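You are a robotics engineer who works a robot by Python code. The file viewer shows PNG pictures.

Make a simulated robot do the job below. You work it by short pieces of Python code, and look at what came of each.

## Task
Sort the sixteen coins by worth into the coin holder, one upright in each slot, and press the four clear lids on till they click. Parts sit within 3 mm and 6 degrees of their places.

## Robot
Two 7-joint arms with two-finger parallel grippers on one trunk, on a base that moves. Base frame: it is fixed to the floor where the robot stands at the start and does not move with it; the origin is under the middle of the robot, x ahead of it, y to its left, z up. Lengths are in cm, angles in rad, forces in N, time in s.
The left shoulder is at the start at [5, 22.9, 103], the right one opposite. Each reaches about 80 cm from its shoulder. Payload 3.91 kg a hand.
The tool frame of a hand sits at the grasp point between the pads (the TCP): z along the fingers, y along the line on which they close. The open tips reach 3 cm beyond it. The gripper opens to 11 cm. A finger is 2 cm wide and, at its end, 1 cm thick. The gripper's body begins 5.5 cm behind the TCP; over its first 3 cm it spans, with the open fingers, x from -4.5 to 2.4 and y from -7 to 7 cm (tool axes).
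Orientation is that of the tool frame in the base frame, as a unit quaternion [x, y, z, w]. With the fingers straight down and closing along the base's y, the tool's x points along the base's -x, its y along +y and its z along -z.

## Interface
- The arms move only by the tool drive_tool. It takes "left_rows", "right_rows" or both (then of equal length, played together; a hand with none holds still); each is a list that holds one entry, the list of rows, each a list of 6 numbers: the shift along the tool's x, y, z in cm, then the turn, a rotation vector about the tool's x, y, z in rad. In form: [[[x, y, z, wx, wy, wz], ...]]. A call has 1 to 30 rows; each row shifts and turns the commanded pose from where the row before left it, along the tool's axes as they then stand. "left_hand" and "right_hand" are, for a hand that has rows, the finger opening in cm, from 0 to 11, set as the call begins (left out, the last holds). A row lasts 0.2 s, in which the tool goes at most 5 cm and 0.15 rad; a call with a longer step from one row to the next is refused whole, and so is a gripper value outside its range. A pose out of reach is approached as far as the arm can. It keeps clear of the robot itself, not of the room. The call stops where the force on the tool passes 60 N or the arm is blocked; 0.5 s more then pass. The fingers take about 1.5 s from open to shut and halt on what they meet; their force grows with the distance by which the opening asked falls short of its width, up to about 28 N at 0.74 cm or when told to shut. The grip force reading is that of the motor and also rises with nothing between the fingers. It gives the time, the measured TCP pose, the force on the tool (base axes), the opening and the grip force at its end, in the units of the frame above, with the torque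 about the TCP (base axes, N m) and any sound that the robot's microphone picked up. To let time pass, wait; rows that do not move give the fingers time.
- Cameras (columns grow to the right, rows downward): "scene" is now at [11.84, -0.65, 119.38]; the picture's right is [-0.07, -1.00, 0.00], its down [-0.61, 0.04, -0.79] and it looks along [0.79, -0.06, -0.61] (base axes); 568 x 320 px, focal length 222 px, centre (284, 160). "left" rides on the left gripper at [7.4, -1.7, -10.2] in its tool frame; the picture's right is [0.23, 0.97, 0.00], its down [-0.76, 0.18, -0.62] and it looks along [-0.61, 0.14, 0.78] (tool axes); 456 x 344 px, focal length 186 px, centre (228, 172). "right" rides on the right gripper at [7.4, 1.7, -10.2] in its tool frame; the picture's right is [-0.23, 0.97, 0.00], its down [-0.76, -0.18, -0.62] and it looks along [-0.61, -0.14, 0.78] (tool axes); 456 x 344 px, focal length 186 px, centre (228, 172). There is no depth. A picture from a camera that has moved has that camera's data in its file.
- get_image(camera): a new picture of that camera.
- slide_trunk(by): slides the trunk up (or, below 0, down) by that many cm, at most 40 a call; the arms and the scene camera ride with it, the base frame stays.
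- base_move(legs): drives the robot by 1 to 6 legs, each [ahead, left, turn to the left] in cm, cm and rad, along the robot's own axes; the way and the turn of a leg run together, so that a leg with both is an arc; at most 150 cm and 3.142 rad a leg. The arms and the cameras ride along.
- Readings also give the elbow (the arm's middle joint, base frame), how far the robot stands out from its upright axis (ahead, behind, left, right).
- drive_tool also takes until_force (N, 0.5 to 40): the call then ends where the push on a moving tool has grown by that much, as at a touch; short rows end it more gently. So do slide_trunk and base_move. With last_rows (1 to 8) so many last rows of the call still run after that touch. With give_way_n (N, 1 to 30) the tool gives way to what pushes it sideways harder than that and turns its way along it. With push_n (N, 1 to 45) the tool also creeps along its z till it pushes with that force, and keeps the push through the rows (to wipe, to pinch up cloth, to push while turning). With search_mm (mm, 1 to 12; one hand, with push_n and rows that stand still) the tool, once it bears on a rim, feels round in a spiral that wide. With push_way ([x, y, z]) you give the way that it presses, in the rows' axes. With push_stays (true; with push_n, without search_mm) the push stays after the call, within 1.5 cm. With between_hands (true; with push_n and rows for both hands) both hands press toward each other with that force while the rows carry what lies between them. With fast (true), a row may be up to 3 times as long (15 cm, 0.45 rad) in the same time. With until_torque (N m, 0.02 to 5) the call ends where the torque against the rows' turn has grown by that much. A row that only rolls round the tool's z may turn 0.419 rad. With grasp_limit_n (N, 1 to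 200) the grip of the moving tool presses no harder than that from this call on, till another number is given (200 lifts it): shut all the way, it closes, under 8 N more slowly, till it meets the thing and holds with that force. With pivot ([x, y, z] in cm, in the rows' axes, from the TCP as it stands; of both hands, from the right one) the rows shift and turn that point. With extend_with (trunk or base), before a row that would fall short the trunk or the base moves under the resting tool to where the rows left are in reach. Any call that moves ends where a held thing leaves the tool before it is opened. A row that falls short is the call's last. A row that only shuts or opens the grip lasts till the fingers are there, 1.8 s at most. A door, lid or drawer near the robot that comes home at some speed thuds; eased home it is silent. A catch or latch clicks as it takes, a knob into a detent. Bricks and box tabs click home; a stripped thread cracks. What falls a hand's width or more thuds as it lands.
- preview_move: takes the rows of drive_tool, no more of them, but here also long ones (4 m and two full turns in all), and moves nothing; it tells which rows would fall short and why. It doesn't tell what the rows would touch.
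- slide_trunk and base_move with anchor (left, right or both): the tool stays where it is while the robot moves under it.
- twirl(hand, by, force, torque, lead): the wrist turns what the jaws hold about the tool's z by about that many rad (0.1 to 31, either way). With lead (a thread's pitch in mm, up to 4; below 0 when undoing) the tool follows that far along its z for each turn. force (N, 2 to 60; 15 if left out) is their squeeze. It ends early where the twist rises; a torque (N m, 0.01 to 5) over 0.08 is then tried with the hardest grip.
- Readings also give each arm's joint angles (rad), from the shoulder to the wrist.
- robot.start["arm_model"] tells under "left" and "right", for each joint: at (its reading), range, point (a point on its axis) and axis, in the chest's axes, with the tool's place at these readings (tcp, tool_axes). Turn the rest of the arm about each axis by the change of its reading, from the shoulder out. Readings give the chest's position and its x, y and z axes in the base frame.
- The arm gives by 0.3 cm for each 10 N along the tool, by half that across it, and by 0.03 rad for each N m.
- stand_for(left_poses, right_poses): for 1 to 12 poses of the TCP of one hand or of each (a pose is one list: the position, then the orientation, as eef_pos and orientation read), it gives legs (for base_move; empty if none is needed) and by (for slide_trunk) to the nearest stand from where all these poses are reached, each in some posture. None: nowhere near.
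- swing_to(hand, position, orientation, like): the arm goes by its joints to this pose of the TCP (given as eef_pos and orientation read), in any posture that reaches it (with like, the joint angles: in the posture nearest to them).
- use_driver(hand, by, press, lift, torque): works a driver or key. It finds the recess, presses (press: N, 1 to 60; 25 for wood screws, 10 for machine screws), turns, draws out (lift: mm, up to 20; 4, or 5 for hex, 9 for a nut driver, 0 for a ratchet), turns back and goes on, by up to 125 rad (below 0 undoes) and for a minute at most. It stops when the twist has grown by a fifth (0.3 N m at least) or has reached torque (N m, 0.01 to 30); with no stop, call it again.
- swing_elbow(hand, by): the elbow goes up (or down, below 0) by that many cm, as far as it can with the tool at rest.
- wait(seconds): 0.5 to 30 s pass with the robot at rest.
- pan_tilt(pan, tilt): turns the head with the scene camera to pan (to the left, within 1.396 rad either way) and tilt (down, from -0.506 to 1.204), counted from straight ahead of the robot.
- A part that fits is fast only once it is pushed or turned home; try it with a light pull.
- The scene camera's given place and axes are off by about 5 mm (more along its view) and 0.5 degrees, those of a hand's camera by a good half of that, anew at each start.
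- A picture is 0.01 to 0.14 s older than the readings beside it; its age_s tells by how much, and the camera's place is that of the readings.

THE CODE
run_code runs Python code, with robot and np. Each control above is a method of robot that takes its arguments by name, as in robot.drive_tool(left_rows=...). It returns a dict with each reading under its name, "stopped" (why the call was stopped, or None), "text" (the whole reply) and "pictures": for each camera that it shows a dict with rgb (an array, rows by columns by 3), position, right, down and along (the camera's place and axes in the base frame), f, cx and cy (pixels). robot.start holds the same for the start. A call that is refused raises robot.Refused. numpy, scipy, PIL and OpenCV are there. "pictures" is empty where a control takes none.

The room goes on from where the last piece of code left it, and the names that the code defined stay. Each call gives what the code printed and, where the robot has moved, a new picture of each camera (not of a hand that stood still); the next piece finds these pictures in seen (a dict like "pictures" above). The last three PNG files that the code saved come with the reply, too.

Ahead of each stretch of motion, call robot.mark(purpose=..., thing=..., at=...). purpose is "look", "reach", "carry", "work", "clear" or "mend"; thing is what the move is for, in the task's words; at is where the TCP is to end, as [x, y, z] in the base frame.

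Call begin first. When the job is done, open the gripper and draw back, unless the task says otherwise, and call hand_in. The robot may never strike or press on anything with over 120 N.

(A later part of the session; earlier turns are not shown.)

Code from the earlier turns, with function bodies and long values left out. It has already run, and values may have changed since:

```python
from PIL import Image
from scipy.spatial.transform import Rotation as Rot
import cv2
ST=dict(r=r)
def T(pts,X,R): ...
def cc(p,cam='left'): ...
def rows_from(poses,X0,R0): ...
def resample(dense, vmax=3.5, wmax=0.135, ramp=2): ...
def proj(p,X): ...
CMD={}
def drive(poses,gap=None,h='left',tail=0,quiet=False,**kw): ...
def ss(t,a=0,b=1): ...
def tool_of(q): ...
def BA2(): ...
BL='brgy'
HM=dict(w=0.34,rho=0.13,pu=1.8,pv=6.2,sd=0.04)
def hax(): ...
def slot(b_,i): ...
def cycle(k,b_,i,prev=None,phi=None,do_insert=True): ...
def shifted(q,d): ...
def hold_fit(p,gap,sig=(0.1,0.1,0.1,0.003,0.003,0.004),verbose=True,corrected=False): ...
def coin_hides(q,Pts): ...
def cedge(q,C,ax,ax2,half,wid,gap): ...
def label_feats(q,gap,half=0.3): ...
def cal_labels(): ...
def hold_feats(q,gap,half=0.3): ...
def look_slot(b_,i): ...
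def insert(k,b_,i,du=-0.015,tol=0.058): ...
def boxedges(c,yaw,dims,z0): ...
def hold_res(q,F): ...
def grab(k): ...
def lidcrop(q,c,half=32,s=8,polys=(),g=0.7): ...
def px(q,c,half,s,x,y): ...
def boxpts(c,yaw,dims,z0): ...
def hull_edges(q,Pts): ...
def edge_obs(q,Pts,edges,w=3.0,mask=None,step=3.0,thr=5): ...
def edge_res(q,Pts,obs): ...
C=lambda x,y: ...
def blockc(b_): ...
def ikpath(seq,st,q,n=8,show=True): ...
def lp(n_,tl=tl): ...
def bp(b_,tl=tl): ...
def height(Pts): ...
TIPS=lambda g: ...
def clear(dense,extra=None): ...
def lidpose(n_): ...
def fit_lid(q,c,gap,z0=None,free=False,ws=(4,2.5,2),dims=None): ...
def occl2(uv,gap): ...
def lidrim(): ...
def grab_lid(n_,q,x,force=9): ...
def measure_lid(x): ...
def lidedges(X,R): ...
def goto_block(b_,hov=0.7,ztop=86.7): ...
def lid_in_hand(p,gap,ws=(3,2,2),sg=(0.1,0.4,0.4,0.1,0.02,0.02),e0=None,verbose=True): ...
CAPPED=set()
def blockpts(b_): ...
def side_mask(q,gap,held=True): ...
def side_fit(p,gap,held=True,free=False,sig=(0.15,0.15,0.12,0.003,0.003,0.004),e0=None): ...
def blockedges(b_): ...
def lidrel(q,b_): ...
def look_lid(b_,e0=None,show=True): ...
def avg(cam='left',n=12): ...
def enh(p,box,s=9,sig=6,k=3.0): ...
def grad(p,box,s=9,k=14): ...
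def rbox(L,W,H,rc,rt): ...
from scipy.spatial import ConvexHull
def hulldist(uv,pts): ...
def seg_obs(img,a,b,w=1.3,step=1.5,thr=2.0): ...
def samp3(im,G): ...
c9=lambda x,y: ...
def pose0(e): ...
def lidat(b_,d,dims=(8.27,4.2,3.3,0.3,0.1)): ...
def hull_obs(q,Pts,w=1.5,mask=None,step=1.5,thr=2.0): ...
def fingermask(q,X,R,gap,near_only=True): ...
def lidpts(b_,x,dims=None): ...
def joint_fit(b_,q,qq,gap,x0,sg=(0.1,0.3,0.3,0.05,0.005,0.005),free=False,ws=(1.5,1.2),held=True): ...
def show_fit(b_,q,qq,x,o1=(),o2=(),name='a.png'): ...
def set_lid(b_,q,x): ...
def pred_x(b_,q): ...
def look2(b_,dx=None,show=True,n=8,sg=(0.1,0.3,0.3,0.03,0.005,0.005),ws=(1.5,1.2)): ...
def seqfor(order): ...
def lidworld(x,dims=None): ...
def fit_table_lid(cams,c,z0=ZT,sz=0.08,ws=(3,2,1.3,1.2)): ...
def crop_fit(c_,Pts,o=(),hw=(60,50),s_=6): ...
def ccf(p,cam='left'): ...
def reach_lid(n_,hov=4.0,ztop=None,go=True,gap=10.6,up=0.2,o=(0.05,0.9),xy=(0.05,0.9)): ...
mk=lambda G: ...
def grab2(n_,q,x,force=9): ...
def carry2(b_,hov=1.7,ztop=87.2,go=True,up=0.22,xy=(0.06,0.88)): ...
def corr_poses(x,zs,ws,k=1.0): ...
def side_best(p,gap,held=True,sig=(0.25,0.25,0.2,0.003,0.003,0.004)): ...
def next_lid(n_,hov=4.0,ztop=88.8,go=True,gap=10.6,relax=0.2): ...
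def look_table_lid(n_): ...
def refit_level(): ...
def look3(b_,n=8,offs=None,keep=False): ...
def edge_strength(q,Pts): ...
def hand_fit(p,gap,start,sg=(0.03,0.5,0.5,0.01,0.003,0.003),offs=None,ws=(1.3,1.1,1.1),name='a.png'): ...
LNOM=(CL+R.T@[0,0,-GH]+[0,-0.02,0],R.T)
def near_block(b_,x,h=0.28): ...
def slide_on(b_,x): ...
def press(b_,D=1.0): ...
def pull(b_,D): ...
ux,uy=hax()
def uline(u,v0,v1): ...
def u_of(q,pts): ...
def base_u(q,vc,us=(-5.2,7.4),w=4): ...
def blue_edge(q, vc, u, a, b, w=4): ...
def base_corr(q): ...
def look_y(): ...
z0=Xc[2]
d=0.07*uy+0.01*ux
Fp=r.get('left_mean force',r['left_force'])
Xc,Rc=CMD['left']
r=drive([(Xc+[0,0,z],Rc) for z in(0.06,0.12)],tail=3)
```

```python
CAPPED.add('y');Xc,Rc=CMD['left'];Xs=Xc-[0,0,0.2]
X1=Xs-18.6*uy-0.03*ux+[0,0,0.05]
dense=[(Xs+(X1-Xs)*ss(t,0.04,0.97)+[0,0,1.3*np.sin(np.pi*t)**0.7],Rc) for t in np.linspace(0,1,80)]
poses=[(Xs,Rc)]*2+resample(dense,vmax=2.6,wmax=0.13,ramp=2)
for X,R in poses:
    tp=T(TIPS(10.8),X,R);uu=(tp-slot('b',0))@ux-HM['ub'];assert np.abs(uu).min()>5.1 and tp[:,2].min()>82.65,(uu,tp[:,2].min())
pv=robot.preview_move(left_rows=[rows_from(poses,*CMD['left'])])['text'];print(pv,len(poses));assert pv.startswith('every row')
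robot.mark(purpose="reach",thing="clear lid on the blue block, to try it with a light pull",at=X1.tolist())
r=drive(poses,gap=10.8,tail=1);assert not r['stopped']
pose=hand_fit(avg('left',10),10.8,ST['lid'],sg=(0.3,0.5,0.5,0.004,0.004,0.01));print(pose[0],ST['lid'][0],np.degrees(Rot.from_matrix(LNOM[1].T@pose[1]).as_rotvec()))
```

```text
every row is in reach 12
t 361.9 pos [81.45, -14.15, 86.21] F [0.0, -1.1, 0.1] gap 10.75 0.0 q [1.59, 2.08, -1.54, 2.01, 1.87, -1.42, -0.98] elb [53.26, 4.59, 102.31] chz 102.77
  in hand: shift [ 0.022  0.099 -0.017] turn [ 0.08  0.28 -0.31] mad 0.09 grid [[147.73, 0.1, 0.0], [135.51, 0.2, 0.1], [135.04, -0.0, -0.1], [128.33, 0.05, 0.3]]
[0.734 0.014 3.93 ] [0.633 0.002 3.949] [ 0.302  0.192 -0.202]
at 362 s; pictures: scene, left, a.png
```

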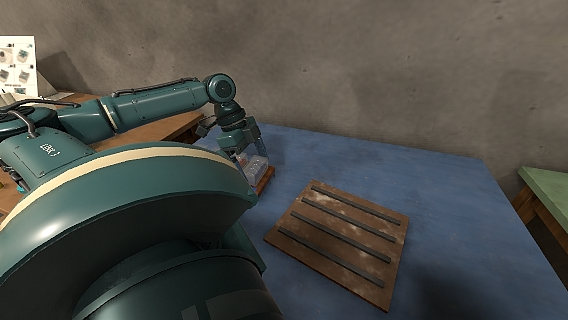

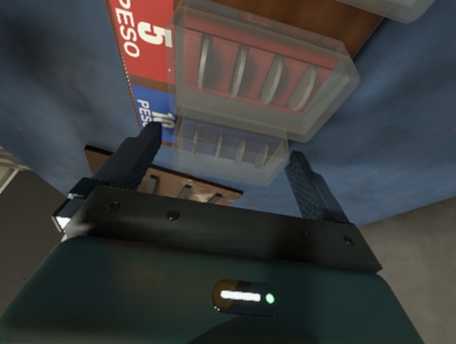

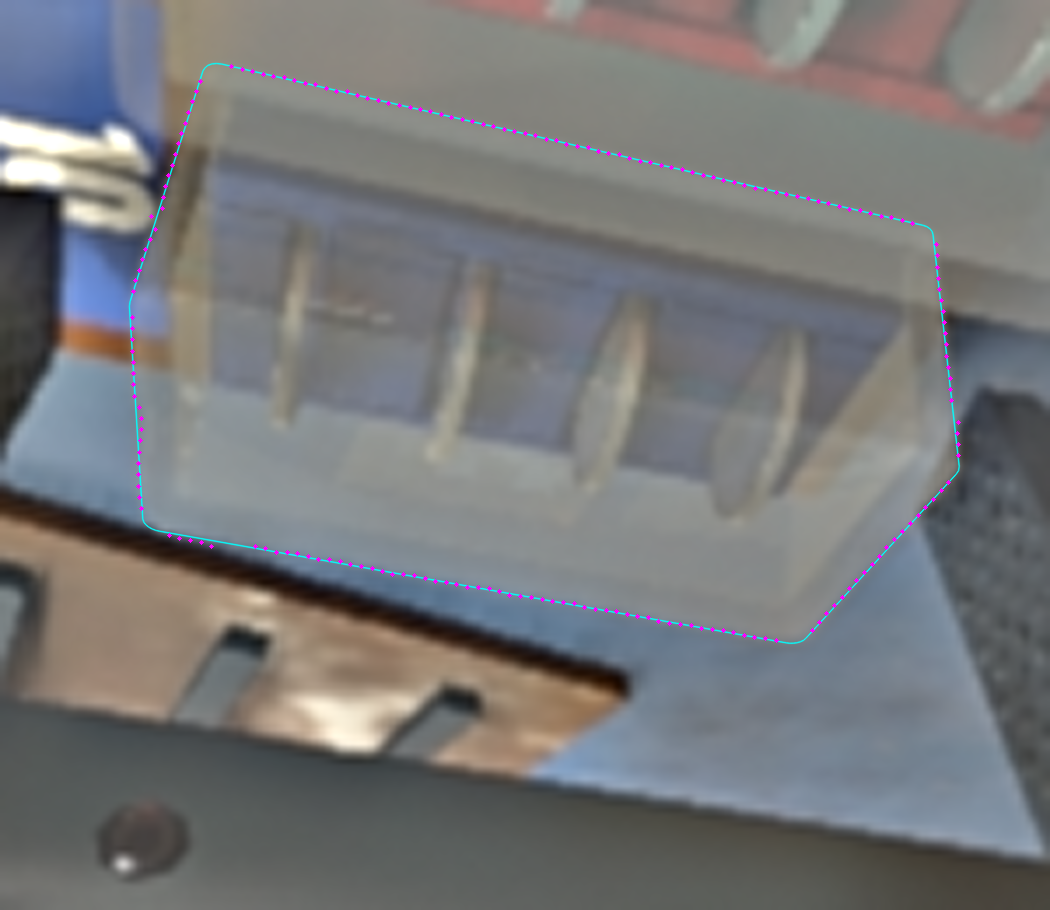

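```python
ST['lid']=pose;Xc,Rc=CMD['left']
robot.mark(purpose="work",thing="light pull on the blue block's lid",at=(Xc+[0,0,0.24]).tolist())
r=drive([(Xc+0.02*ux,Rc)],gap=0,grasp_limit_n=20)
Xc,Rc=CMD['left']
r=drive([(Xc+[0,0,z],Rc) for z in(0.08,0.16,0.22)],tail=3);print(r.get('left_mean force'))
```

```text
t 363.1 pos [81.48, -14.1, 86.2] F [0.6, 1.2, -0.1] gap 8.26 18.6 q [1.59, 2.08, -1.54, 2.01, 1.87, -1.42, -0.99] elb [53.26, 4.59, 102.31] chz 102.77
t 364.4 pos [81.58, -14.09, 86.33] F [-1.5, -1.2, 0.8] gap 8.26 18.7 q [1.59, 2.08, -1.54, 2.0, 1.88, -1.43, -0.99] elb [53.39, 4.61, 102.4] chz 102.77
   ['heard: pop']
[-1.31, -0.75, 0.25]
at 364 s; pictures: scene, left
```

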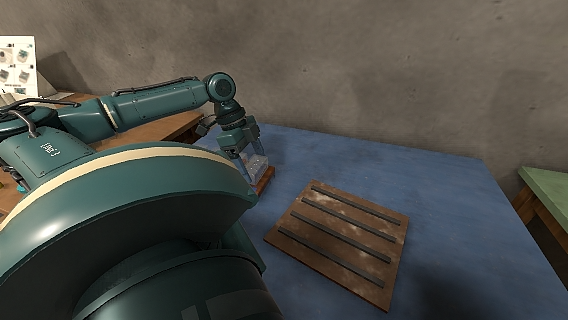

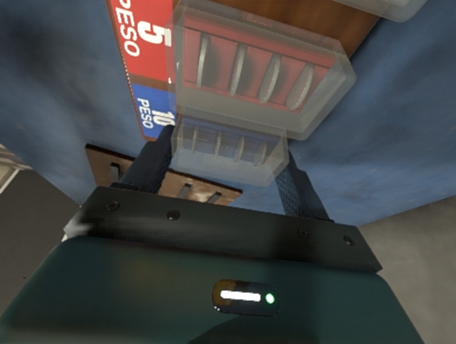

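```python
def look_b():
    p=avg('left',8);gap=ST['r']['left_finger_gap'];new=hand_fit(p,gap,ST['lid'],name=None);slip=np.linalg.norm(new[0]-ST['lid'][0])
    keep=set(CAPPED);CAPPED.clear();CAPPED.update('bgy')
    try: q=side_best(p,gap)
    finally: CAPPED.clear();CAPPED.update(keep)
    x=pred_x('b',q);print('  lid (as held)',x[:3],np.degrees(x[3:]),'slip',slip)
    bx=(130,0,370,200);im=enh(q,bx,5,8,1.5).copy()
    for P_,col in[(lidpts('b',x),(0,255,255)),(blockpts('b'),(255,255,0)),(blockpts('r'),(255,255,0))]:
        uv=proj(q,P_);uv=uv[ConvexHull(uv).vertices];cv2.polylines(im,[np.round((uv-bx[:2])*5*16-8).astype(np.int32)],True,col,1,cv2.LINE_AA,4)
    Image.fromarray(im).save('a.png');return x,slip
ST['lid']=hand_fit(avg('left',10),8.26,ST['lid'],sg=(0.05,0.5,0.5,0.003,0.003,0.003),name=None);print(ST['lid'][0])
xref,slip=look_b()
Xc,Rc=CMD['left']
robot.mark(purpose="mend",thing="lift the blue block's lid clear and set it on again",at=(Xc+[0,0,1.4]).tolist())
r=drive([(Xc-0.04*ux+[0,0,z],Rc) for z in(0.1,0.45,0.95,1.35,1.5)],gap=0,grasp_limit_n=9)
x,slip=look_b()
```

```text
in hand: shift [-0.03  -0.019  0.019] turn [-0.01 -0.07  0.01] mad 0.07 grid [[163.05, -0.05, 0.0], [153.67, 0.05, 0.1], [153.56, -0.05, 0.2], [150.15, -0.15, 0.1]]
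[ 0.709 -0.014  3.919]
  in hand: shift [ 0. -0.  0.] turn [0. 0. 0.] mad 0.07 grid [[167.3, -0.0, 0.0], [159.6, -0.1, 0.1], [156.51, 0.1, 0.1], [155.48, -0.0, 0.2]]
  side score 115 tool-cmd [ 0.02 -0.12 -0.05]
  lid (as held) [ 0.059 -0.028 -1.179] [ 0.4    0.184 -0.398] slip 9.485749680535094e-16
t 365.7 pos [81.37, -14.07, 87.77] F [0.1, -0.8, -1.0] gap 8.29 8.7 q [1.59, 2.08, -1.49, 2.0, 1.9, -1.48, -0.97] elb [53.66, 4.71, 102.46] chz 102.77
  in hand: shift [ 0.  0. -0.] turn [ 0. -0. -0.] mad 0.24 grid [[189.08, -0.0, 0.0], [181.09, 0.15, 0.05], [180.65, -0.1, -0.1], [163.23, 0.25, 0.15]]
  side score 112 tool-cmd [-0.05 -0.15 -0.12]
  lid (as held) [-0.058 -0.052  0.254] [ 0.366  0.193 -0.426] slip 1.790184198489785e-15
at 366 s; pictures: scene, left, a.png
```

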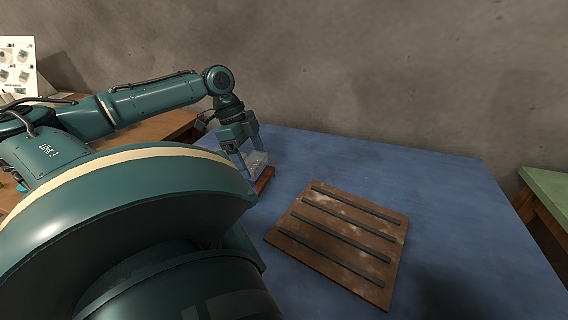

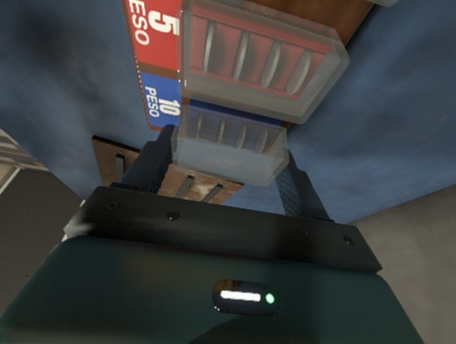

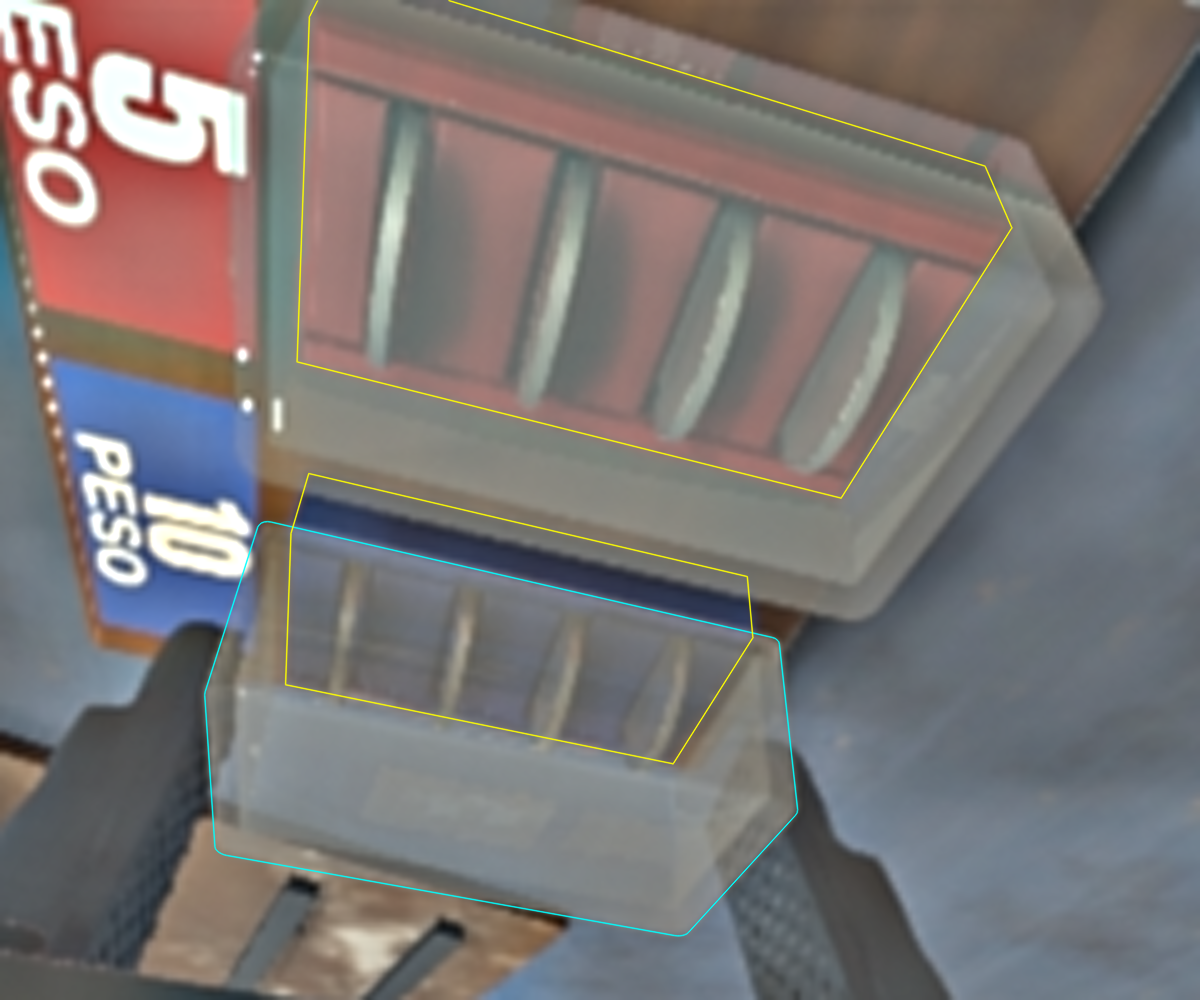

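```python
Xc,Rc=CMD['left'];z0=Xc[2]
robot.mark(purpose="mend",thing="set the blue block's lid on again",at=(Xc+[0,0,-1.55]).tolist())
d=0.03*ux+0.025*uy
r=drive([(Xc+d+[0,0,-z],Rc) for z in(0.08,0.22,0.42,0.7,1.0,1.28,1.5,1.66,1.78,1.88)],until_force=5)
print('went',z0-CMD['left'][0][2]);x,slip=look_b()
```

```text
t 368.4 pos [81.48, -14.08, 86.25] F [0.1, 0.2, 0.0] gap 8.29 9.0 q [1.62, 2.08, -1.57, 2.0, 1.86, -1.44, -0.99] elb [53.38, 4.54, 102.13] chz 103.01
   ["stopped in row 10 (left hand): the force on the tool changed by as much as was asked; the commanded pose now lies on the row's line, as far along as the tool got"]
went 1.6169354838803969
  in hand: shift [ 0. -0.  0.] turn [-0.  0.  0.] mad 0.15 grid [[163.76, -0.0, 0.0], [152.69, 0.1, 0.1], [150.85, -0.1, -0.1], [147.86, -0.05, 0.25]]
  side score 112 tool-cmd [-0.01 -0.13 -0.02]
  lid (as held) [ 0.019 -0.    -1.271] [ 0.534  0.121 -0.408] slip 1.5100665727558131e-15
at 368 s; pictures: scene, left, a.png
```

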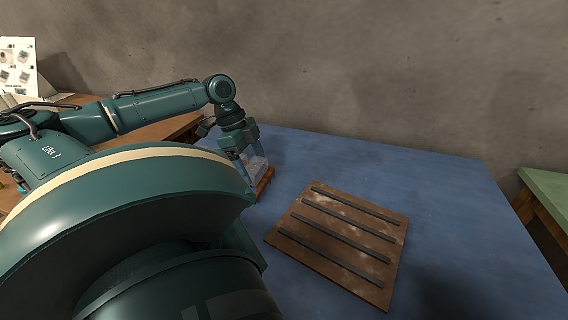

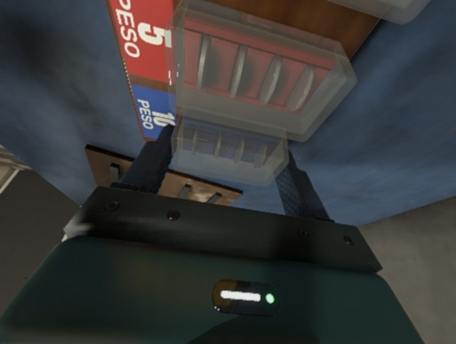

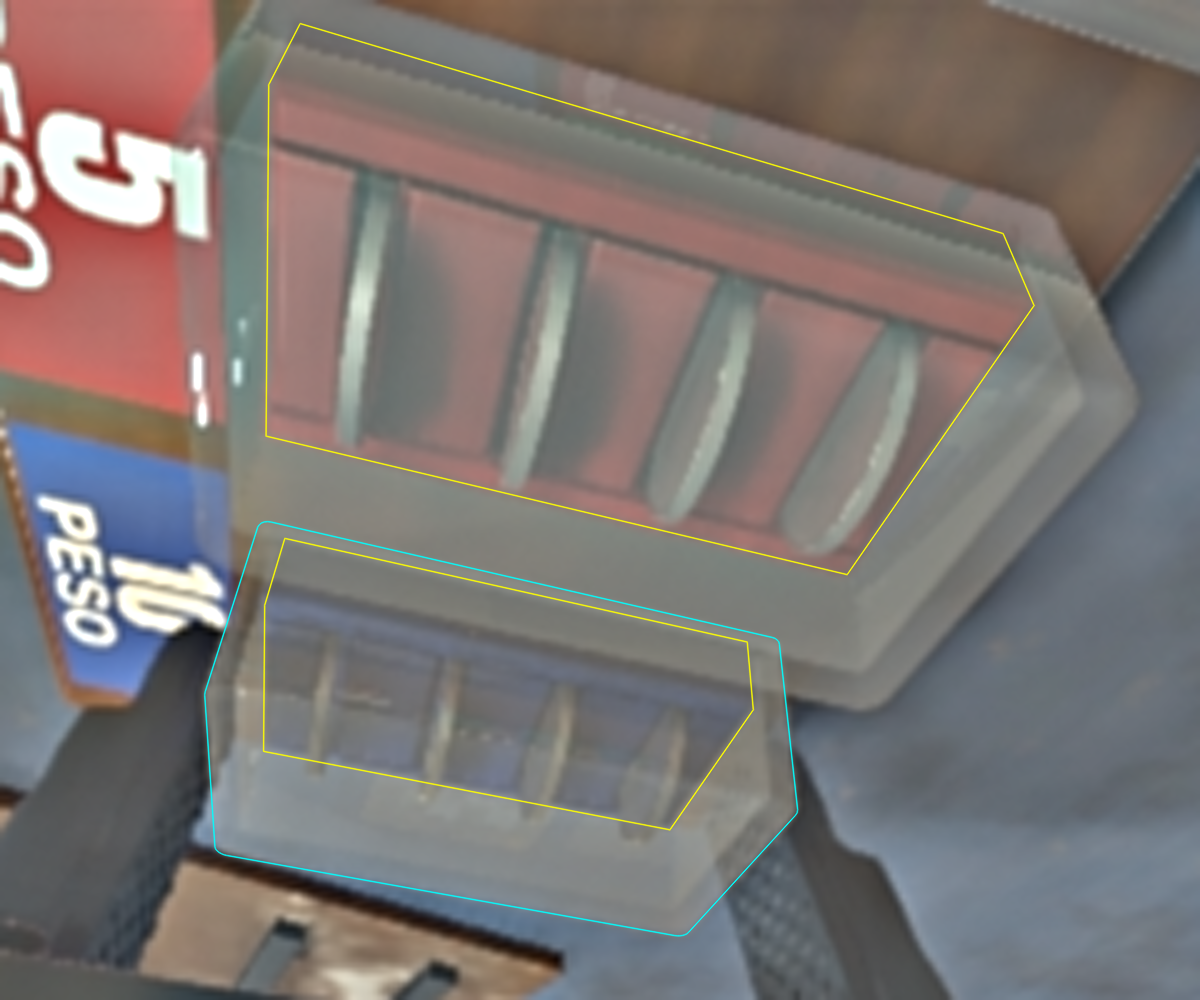

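```python
Xc,Rc=CMD['left']
robot.mark(purpose="work",thing="press the clear lid on the blue block till it clicks",at=(Xc+[0,0,-0.2]).tolist())
r=drive([(Xc+[0,0,-z*1.15/1.12],Rc) for z in(0.04,0.15,0.35,0.55,0.75,0.92,1.05,1.12)],gap=0,grasp_limit_n=24,until_force=30,tail=2)
Fp=r.get('left_mean force',r['left_force']);print(Fp)
if 'snap' in r['text']:
    Xc,Rc=CMD['left'];D=(Fp[2]+5.8)/23.3;print(D)
    robot.mark(purpose="work",thing="light pull on the blue block's lid",at=(Xc+[0,0,D]).tolist())
    r=drive([(Xc+[0,0,z*D],Rc) for z in(0.26,0.58,0.82,0.94,1)],tail=3);print(r.get('left_mean force'))
x,slip=look_b()
```

```text
t 370.6 pos [81.61, -13.98, 86.09] F [0.0, -1.2, 21.6] gap 8.26 21.9 q [1.62, 2.08, -1.57, 2.0, 1.86, -1.42, -0.99] elb [53.38, 4.54, 102.13] chz 102.97
   ['heard: snap']
[-0.19, -0.87, 22.74]
1.224892703862661
t 372.3 pos [81.45, -14.06, 86.32] F [1.4, -2.1, 0.1] gap 8.25 21.4 q [1.62, 2.08, -1.56, 2.01, 1.87, -1.44, -0.99] elb [53.33, 4.66, 102.62] chz 102.97
   ['heard: pop']
[1.03, -1.4, -0.16]
  in hand: shift [-0. -0.  0.] turn [-0.  0.  0.] mad 0.15 grid [[167.18, -0.0, 0.0], [160.49, -0.1, 0.1], [158.24, 0.1, 0.1], [155.18, -0.2, 0.0]]
  side score 117 tool-cmd [-0.05 -0.14 -0.  ]
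  lid (as held) [-0.013 -0.012 -1.175] [ 0.318  0.062 -0.427] slip 4.989833099222893e-15
at 372 s; pictures: scene, a.png
```

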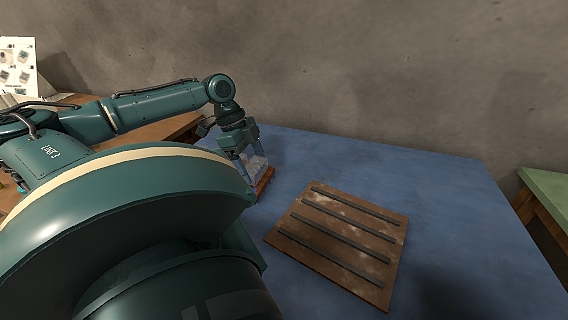

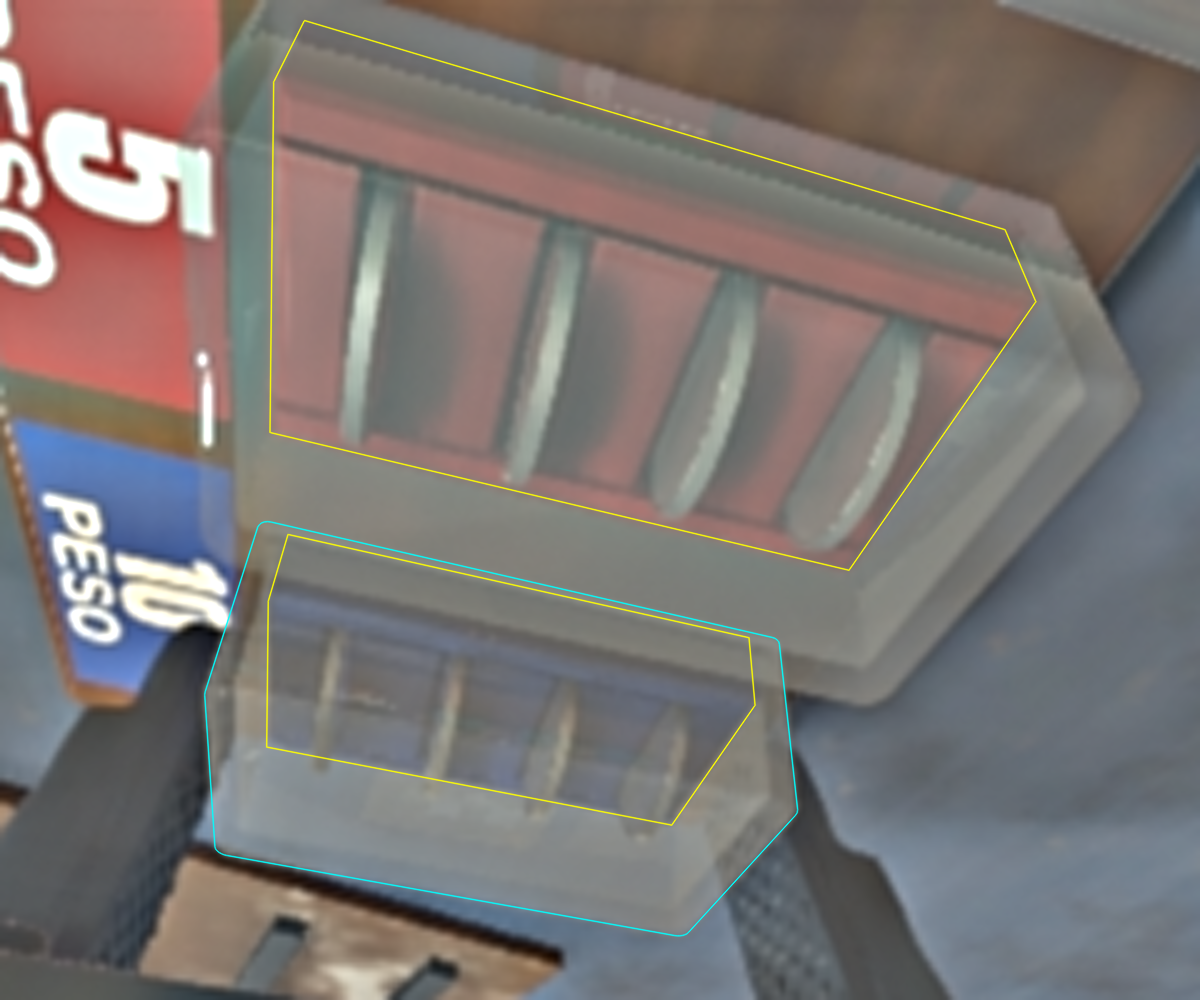

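```python
def reseat_b():
    Xc,Rc=CMD['left'];pl,Rl=ST['lid'];P0=Xc+Rc@pl
    robot.mark(purpose="mend",thing="lift the blue block's lid clear and set it on again",at=(Xc+[0,0,1.4]).tolist())
    r=drive([(Xc+[0,0,z],Rc) for z in(0.1,0.45,0.95,1.35,1.55)],gap=0,grasp_limit_n=9)
    x,slip=look_b();assert slip<0.1 and x[2]>0.1 and np.abs(x[:2]).max()<0.2
    t=x-[-0.02,-0.03,0,0,0,0];t[:2]*=0.8;t[3:]*=0.7;z0=CMD['left'][0][2]
    robot.mark(purpose="mend",thing="set the blue block's lid on again",at=(CMD['left'][0]+[0,0,-1.55]).tolist())
    zs=np.array([0.08,0.22,0.42,0.7,1.0,1.28,1.5,1.66,1.78,1.88])+(x[2]-0.25)*np.array([0.2,0.6]+[1]*8)
    r=drive(corr_poses(t,zs,[1]*10),until_force=5)
    print('went',z0-CMD['left'][0][2]);x,slip=look_b();return x,slip
def press_b(target=3.0):
    Xc,Rc=CMD['left']
    robot.mark(purpose="work",thing="press the clear lid on the blue block till it clicks",at=(Xc+[0,0,-0.2]).tolist())
    r=drive([(Xc+[0,0,-z*1.2/1.12],Rc) for z in(0.04,0.15,0.35,0.55,0.75,0.92,1.05,1.12)],gap=0,grasp_limit_n=24,until_force=30,tail=2)
    Fp=r.get('left_mean force',r['left_force']);print(Fp)
    if 'snap' not in r['text']: return r,False
    Xc,Rc=CMD['left'];D=(Fp[2]+target)/23.3
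    robot.mark(purpose="work",thing="light pull on the blue block's lid",at=(Xc+[0,0,D]).tolist())
    r=drive([(Xc+[0,0,z*D],Rc) for z in(0.26,0.58,0.82,0.94,1)],tail=2);print(r.get('left_mean force'))
    return r,'pop' not in r['text']
x,slip=reseat_b()
if x[2]<-1.2 and slip<0.1: r,ok=press_b(3.5)
```

```text
t 373.6 pos [81.43, -13.96, 87.65] F [0.4, -0.8, -1.1] gap 8.29 9.4 q [1.62, 2.08, -1.51, 2.0, 1.89, -1.48, -0.97] elb [53.29, 4.76, 102.23] chz 102.97
  in hand: shift [ 0.  0. -0.] turn [ 0. -0. -0.] mad 0.20 grid [[188.11, -0.0, 0.0], [180.15, 0.1, 0.1], [178.2, -0.1, -0.1], [160.15, 0.25, 0.15]]
  side score 111 tool-cmd [-0.07 -0.13 -0.09]
  lid (as held) [-0.037 -0.001  0.293] [ 0.316  0.054 -0.42 ] slip 1.4432941020150352e-15
t 376.2 pos [81.51, -13.94, 86.22] F [0.1, 0.0, 0.9] gap 8.29 9.1 q [1.6, 2.08, -1.56, 2.01, 1.87, -1.42, -0.98] elb [53.4, 4.6, 102.39] chz 102.96
   ["stopped in row 10 (left hand): the force on the tool changed by as much as was asked; the commanded pose now lies on the row's line, as far along as the tool got"]
went 1.6548927038626573
  in hand: shift [ 0. -0.  0.] turn [-0.  0.  0.] mad 0.19 grid [[164.96, -0.0, 0.0], [155.37, 0.1, 0.1], [149.48, -0.1, -0.1], [148.23, -0.05, 0.25]]
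  side score 114 tool-cmd [-0.   -0.13  0.  ]
  lid (as held) [ 0.045 -0.027 -1.273] [0.283 0.069 0.012] slip 5.084045691930022e-15
t 378.4 pos [81.5, -14.07, 86.11] F [-0.5, -1.2, 23.9] gap 8.28 21.9 q [1.6, 2.08, -1.56, 2.0, 1.87, -1.41, -0.99] elb [53.34, 4.84, 102.76] chz 103.06
   ['heard: snap']
[0.16, -0.49, 25.11]
t 379.9 pos [81.51, -14.07, 86.1] F [0.0, -2.3, -3.8] gap 8.26 21.8 q [1.6, 2.09, -1.56, 2.01, 1.87, -1.41, -0.99] elb [52.98, 4.55, 102.88] chz 102.86
[0.37, -2.61, -3.07]
at 380 s; pictures: scene, a.png
```

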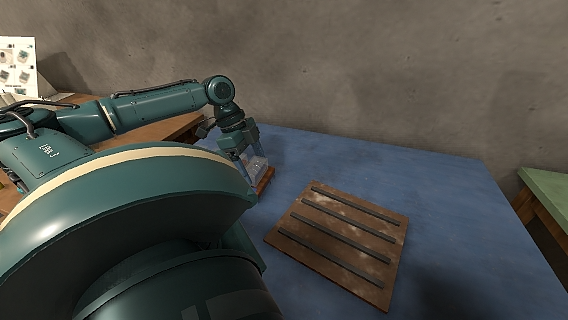

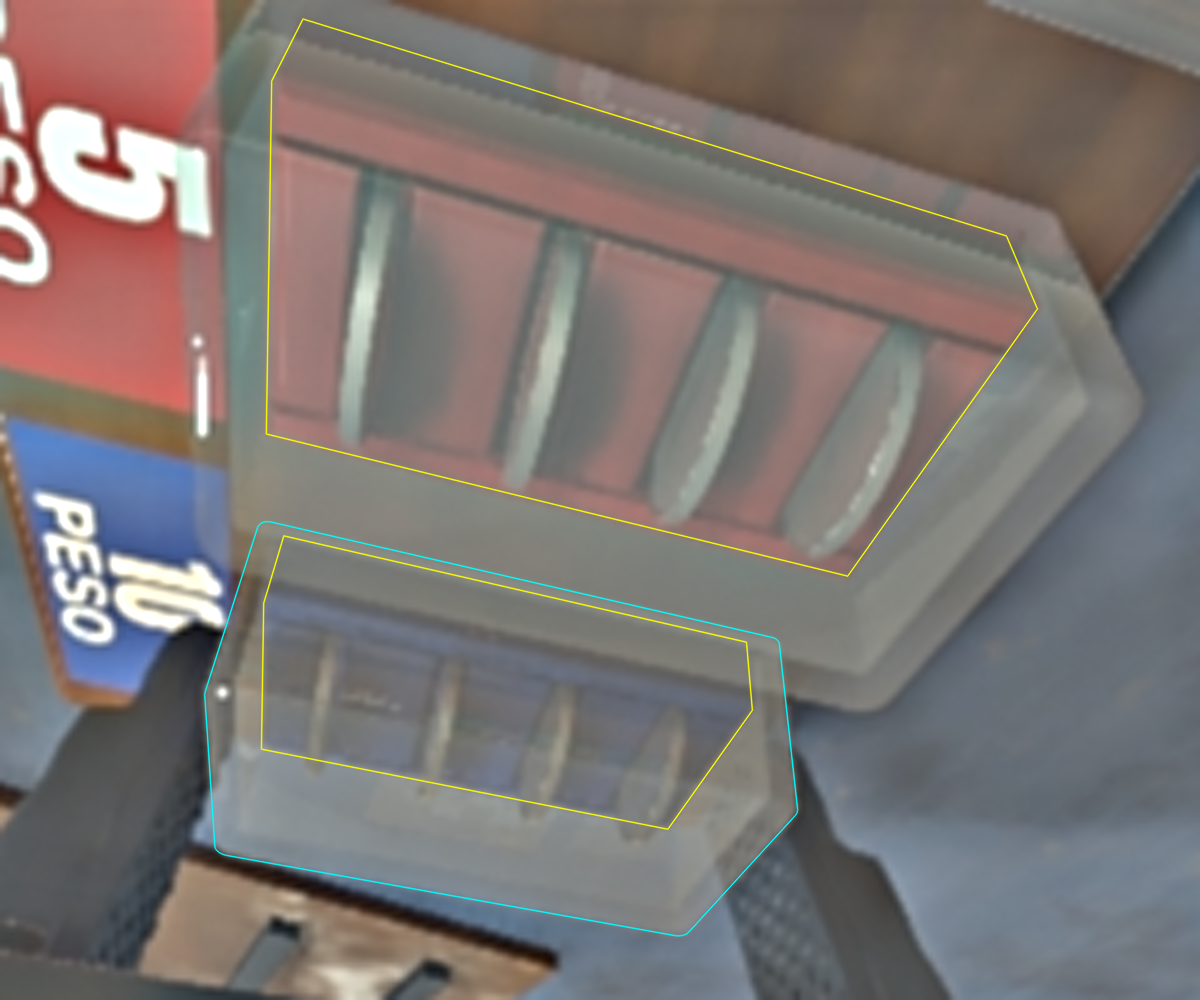

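```python
for k in range(2):
    Xc,Rc=CMD['left']
    r=drive([(Xc+[0,-0.05 if k==0 else 0,0.06],Rc)],tail=3);print(r.get('left_mean force'))
    if 'pop' in r['text']: break
x,slip=look_b()
```

```text
t 380.8 pos [81.51, -14.07, 86.1] F [0.9, -2.7, -2.3] gap 8.26 22.0 q [1.6, 2.09, -1.56, 2.01, 1.87, -1.41, -0.99] elb [52.98, 4.55, 102.88] chz 102.87
[0.64, -2.87, -2.55]
t 381.8 pos [81.53, -14.12, 86.31] F [-1.2, 0.4, 1.2] gap 8.26 21.9 q [1.6, 2.08, -1.55, 2.01, 1.87, -1.42, -0.98] elb [53.58, 4.47, 102.52] chz 102.88
   ['heard: pop']
[-0.38, -0.32, -3.67]
  in hand: shift [-0.016 -0.108  0.035] turn [ 2.1   0.08 -0.09] mad 0.19 grid [[168.26, -0.05, 0.05], [156.73, -0.15, -0.05], [154.37, 0.05, 0.15], [144.88, 0.1, 0.3]]
  side score 119 tool-cmd [0.03 0.18 0.35]
  lid (as held) [ 0.113  0.231 -0.778] [0.41  0.044 0.135] slip 0.05330966619490843
at 382 s; pictures: scene, a.png
```

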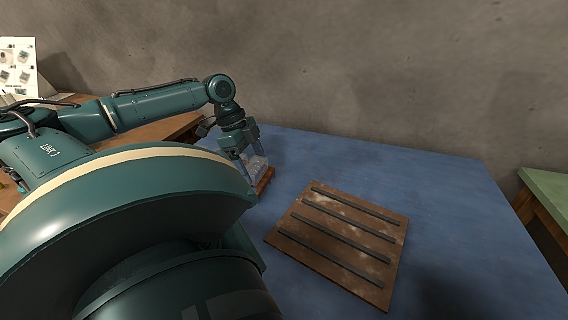

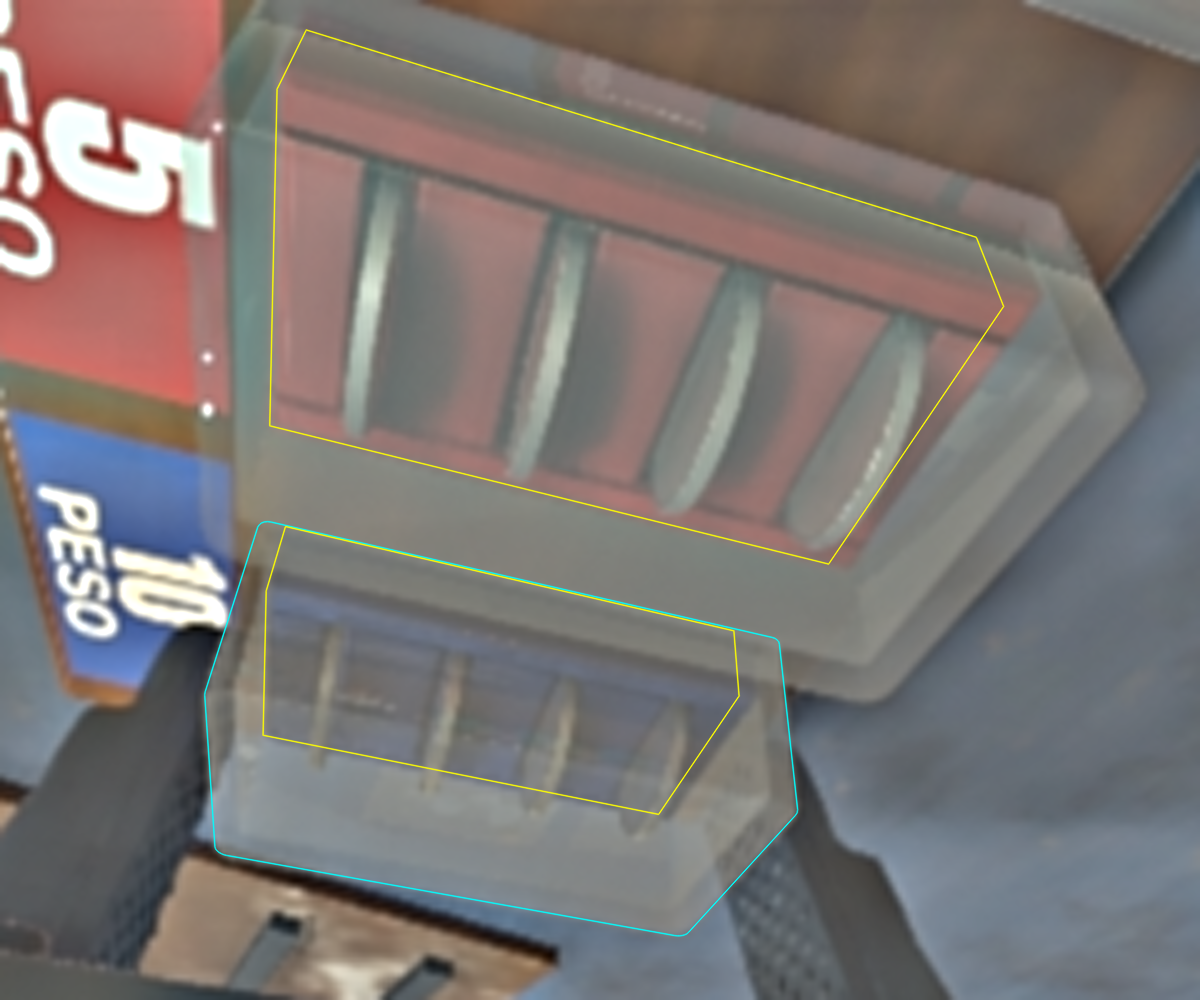

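```python
def side_best(p,gap,held=True,sig=(0.25,0.25,0.2,0.003,0.003,0.004),typ=np.array([-0.03,-0.12,-0.03])):
    import io,contextlib
    base=CMD['left'][0]+typ-tool_of(cc(p))[0];best=None;ux,uy=hax();uz=np.array([0,0,1.])
    for d in (0*ux,0.12*ux,-0.12*ux,0.12*uy,-0.12*uy,0.12*uz,-0.12*uz):
        with contextlib.redirect_stdout(io.StringIO()): q=side_fit(p,gap,held=held,e0=np.r_[base+d,0,0,0],sig=sig)
        mk,mk2=side_mask(q,gap,held);sc=0
        for b_ in BL:
            Pts=blockpts(b_)
            if b_ in CAPPED or ((Pts-q['position'])@np.array(q['along'])<2).any(): continue
            ob=edge_obs(q,Pts,hull_edges(q,Pts),1.5,mask=lambda G:mk(G[3:-3]),thr=6);sc+=np.exp(-0.5*(edge_res(q,Pts,ob)/0.5)**2).sum()
        F=[f_ for f_ in hold_feats(q,gap,0.3) if not mk2(np.array([f_[4]])).any()];sc+=2*np.exp(-0.5*(np.array(hold_res(q,F))/0.04)**2).sum() if F else 0
        sc-=np.sum(((tool_of(q)[0]-CMD['left'][0]-typ)/0.08)**2)
        if best is None or sc>best[0]: best=(sc,q)
    print('  side score %.0f'%best[0],'tool-cmd',(tool_of(best[1])[0]-CMD['left'][0]).round(2));q=best[1];q['f32']=p['f32'];return q
x,slip=look_b()
print(hand_fit(avg('left',12),8.26,ST['lid'],sg=(0.05,0.5,0.5,0.003,0.003,0.003),name='b.png')[0],ST['lid'][0])
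```

```text
in hand: shift [-0.016 -0.109  0.033] turn [ 2.02  0.07 -0.11] mad 0.18 grid [[168.46, -0.05, 0.05], [156.75, -0.15, -0.05], [154.66, 0.05, 0.15], [144.68, 0.1, 0.3]]
  side score 117 tool-cmd [-0.03 -0.11 -0.03]
  lid (as held) [ 0.023 -0.062 -1.154] [ 0.274 -0.013  0.014] slip 0.05484878946902113
  in hand: shift [-0.027 -0.15  -0.012] turn [ 0.53 -0.07 -0.07] mad 0.20 grid [[168.14, -0.05, 0.05], [156.34, -0.15, -0.05], [154.47, 0.05, 0.15], [144.41, 0.1, 0.3]]
[ 0.59  -0.039  3.975] [ 0.709 -0.014  3.919]
at 382 s; pictures: a.png, b.png
```

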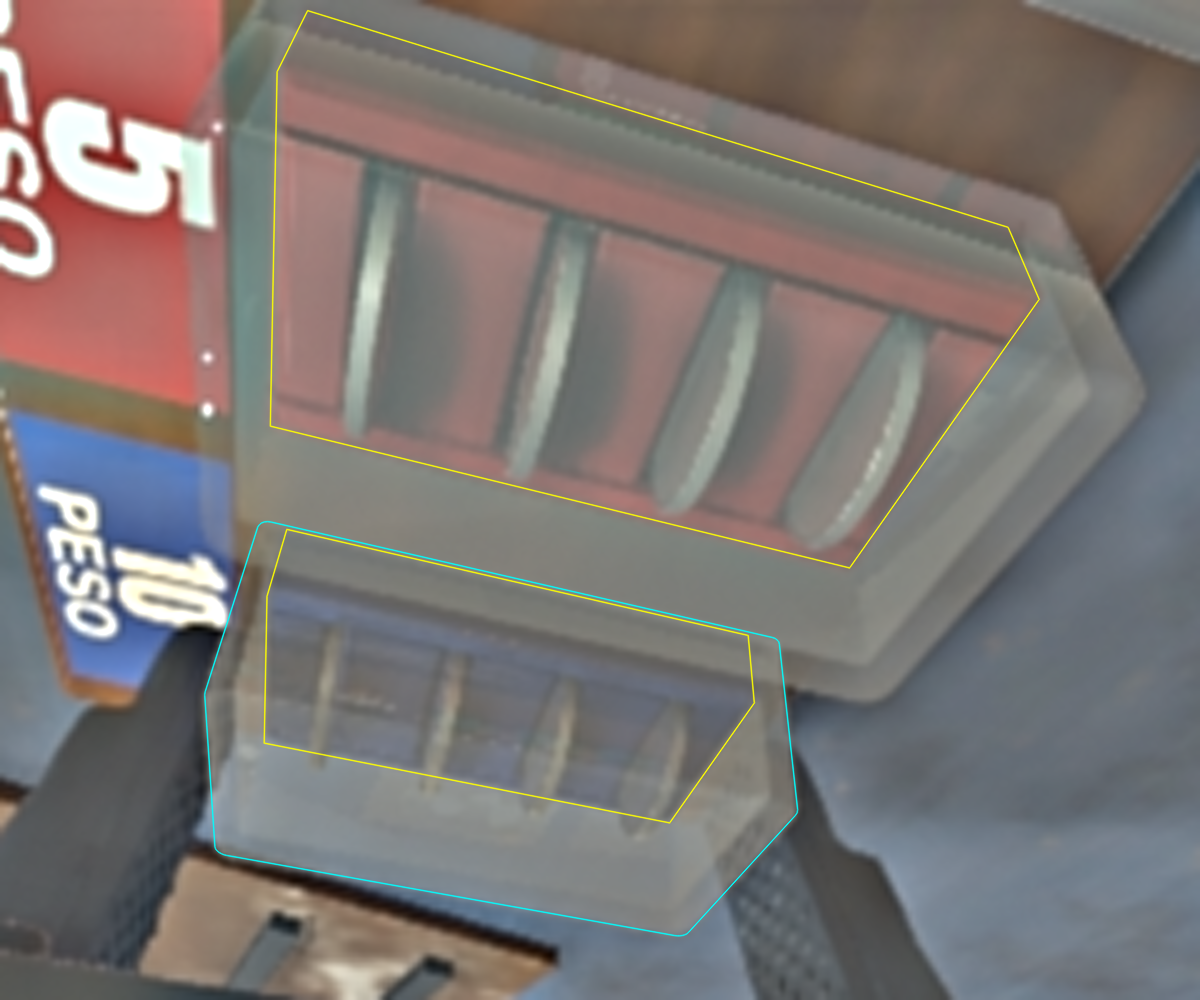

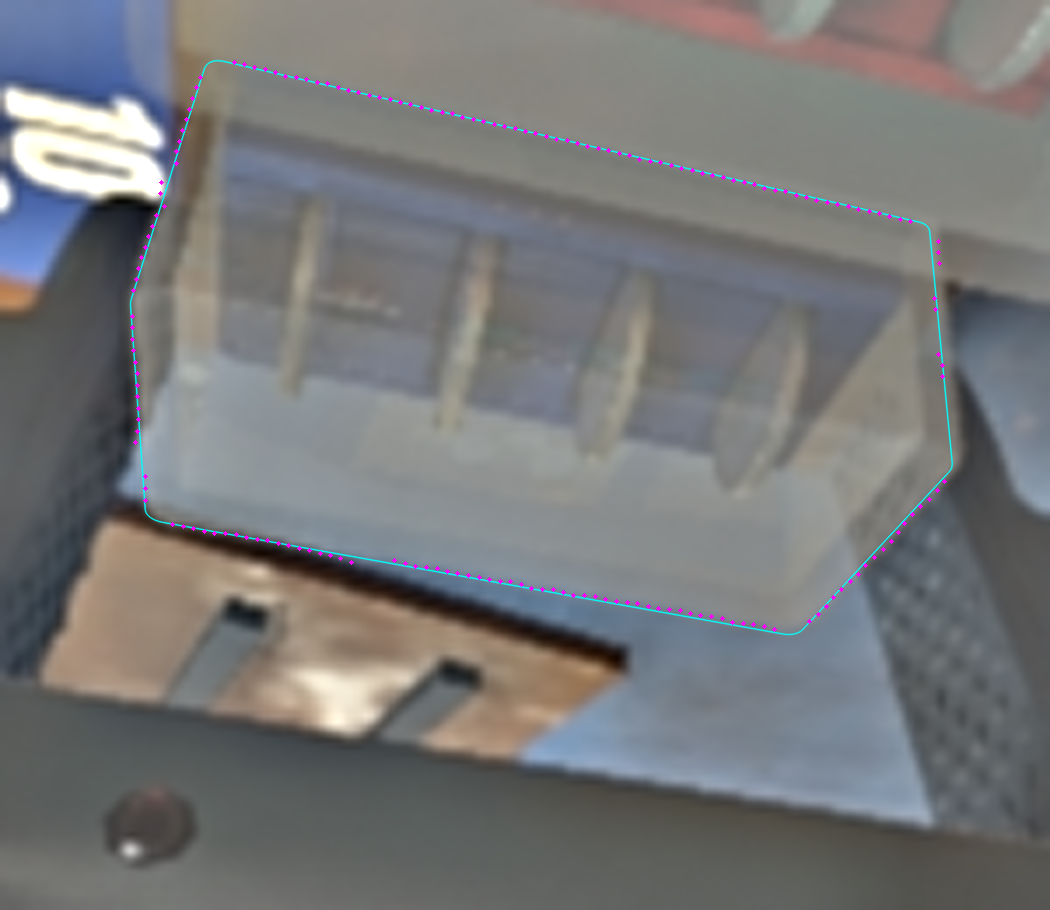

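```python
x,slip=reseat_b()
if x[2]<-1.2 and slip<0.12:
    r,ok=press_b(3.6);x,slip=look_b();print(ok)
```

```text
t 383.0 pos [81.56, -14.08, 87.73] F [-0.6, -0.1, -0.4] gap 8.26 9.0 q [1.6, 2.08, -1.5, 2.0, 1.89, -1.46, -0.97] elb [53.68, 4.72, 102.73] chz 102.87
  in hand: shift [-0.018  0.058  0.003] turn [-0.27 -0.31 -0.63] mad 0.20 grid [[184.58, 0.05, 0.0], [178.09, -0.1, -0.05], [176.78, 0.15, 0.1], [159.95, 0.25, 0.2]]
  side score 110 tool-cmd [-0.   -0.1  -0.12]
  lid (as held) [ 0.036 -0.051  0.298] [ 0.341  0.18  -0.01 ] slip 0.049164454391939644
t 385.8 pos [81.51, -13.95, 86.21] F [0.6, 1.2, 0.3] gap 8.26 9.4 q [1.58, 2.09, -1.54, 2.01, 1.87, -1.4, -0.98] elb [53.24, 4.57, 102.88] chz 102.86
   ["stopped in row 10 (left hand): the force on the tool changed by as much as was asked; the commanded pose now lies on the row's line, as far along as the tool got"]
went 1.707896995708154
  in hand: shift [-0.006 -0.012  0.04 ] turn [0.54 0.27 0.1 ] mad 0.08 grid [[166.42, -0.0, 0.05], [158.49, -0.1, -0.05], [152.32, -0.05, 0.25], [149.78, 0.1, 0.15]]
  side score 118 tool-cmd [-0.02 -0.15 -0.01]
  lid (as held) [-0.005 -0.079 -1.294] [ 0.126 -0.38   0.013] slip 0.04355827443397893
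t 387.9 pos [81.56, -13.94, 86.09] F [2.0, 1.1, 24.5] gap 8.24 21.6 q [1.58, 2.09, -1.55, 2.01, 1.87, -1.39, -1.0] elb [53.24, 4.57, 102.88] chz 102.88
   ['heard: snap']
[2.04, 0.51, 24.56]
t 389.4 pos [81.52, -13.93, 86.1] F [-0.1, -3.1, -3.6] gap 8.24 21.4 q [1.57, 2.09, -1.54, 2.01, 1.88, -1.4, -0.99] elb [53.2, 4.78, 102.8] chz 102.91
[-0.38, -2.38, -3.72]
  in hand: shift [-0.004 -0.022  0.052] turn [0.5  0.39 0.18] mad 0.09 grid [[160.66, -0.0, 0.05], [150.72, -0.1, -0.05], [144.92, 0.1, 0.15], [129.04, -0.2, 0.3]]
  side score 108 tool-cmd [ 0.01 -0.11 -0.15]
  lid (as held) [ 0.041 -0.05  -1.425] [ 0.086 -0.447  0.03 ] slip 0.05527204236943905
True
at 389 s; pictures: scene, a.png
```

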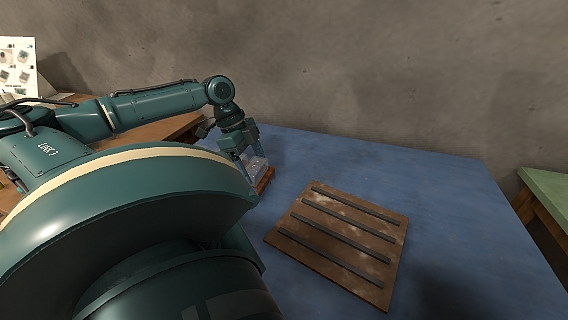

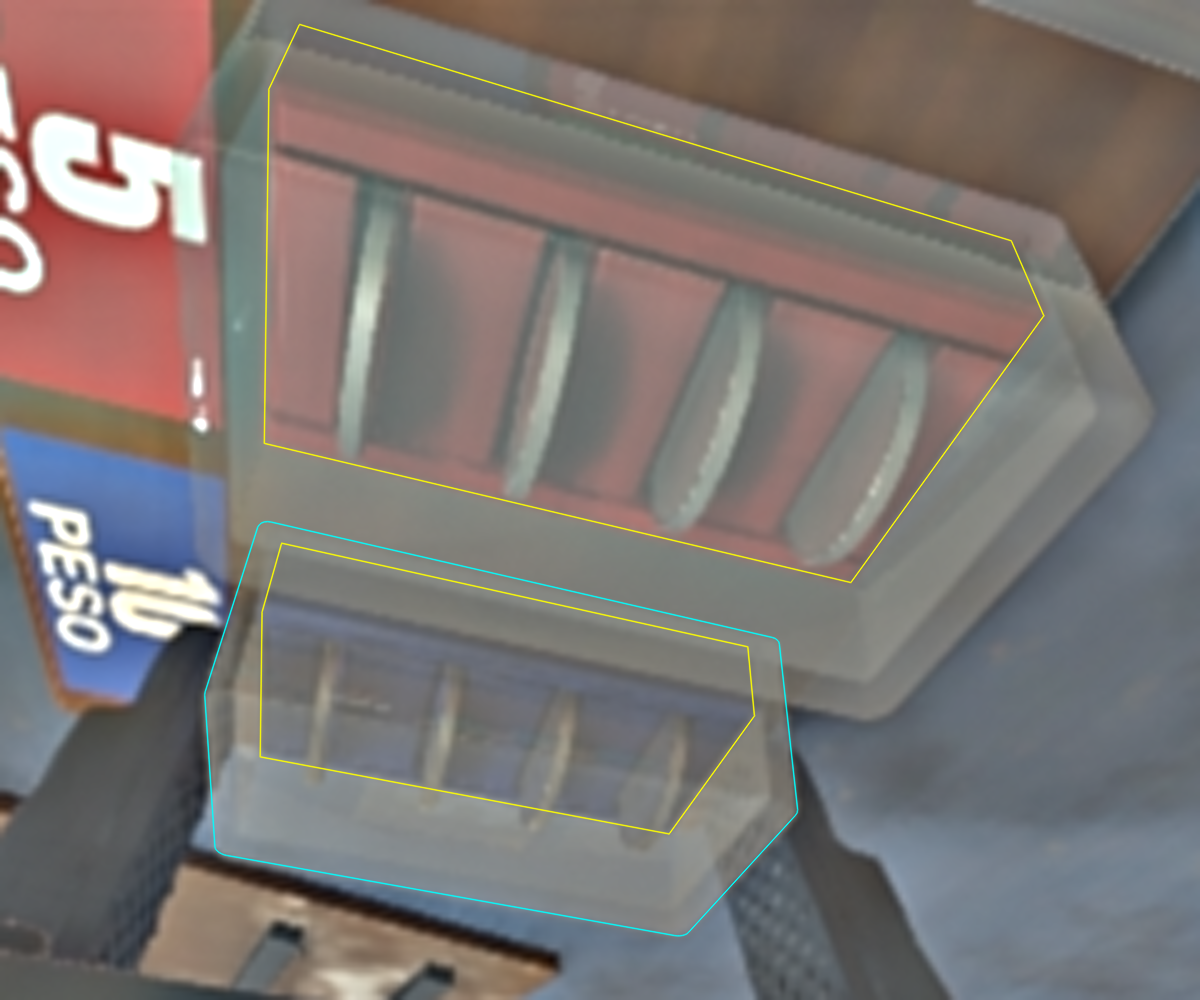

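```python
Xc,Rc=CMD['left'];Xs=Xc-[0,0.05,0.18]
dense=[(Xs+[0,0,12*np.sin(np.pi/2*t)]+(-2.0*ux+11*uy)*ss(t,0.22,1.0),Rc) for t in np.linspace(0,1,60)]
poses=[(Xs,Rc)]*3+resample(dense,vmax=3.0,wmax=0.13,ramp=2);print(clear(dense[8:],TIPS(11)))
pv=robot.preview_move(left_rows=[rows_from(poses,*CMD['left'])])['text'];print(pv);assert pv.startswith('every row')
robot.mark(purpose="clear",thing="coin holder with its four lids",at=poses[-1][0].tolist())
r=drive(poses,gap=11,tail=1)
p=ccf(avg('left',16));Image.fromarray(enh(p,(140,0,320,190),7,10,1.5)).save('a.png')
```

```text
(3.22, 0, 52)
every row is in reach
t 392.4 pos [78.18, -3.48, 98.01] F [-0.4, 0.1, 0.9] gap 10.97 0.1 q [1.4, 2.23, -1.12, 1.75, 2.08, -1.77, -1.25] elb [48.85, 4.93, 107.03] chz 103.13
at 392 s; pictures: scene, left, a.png
```

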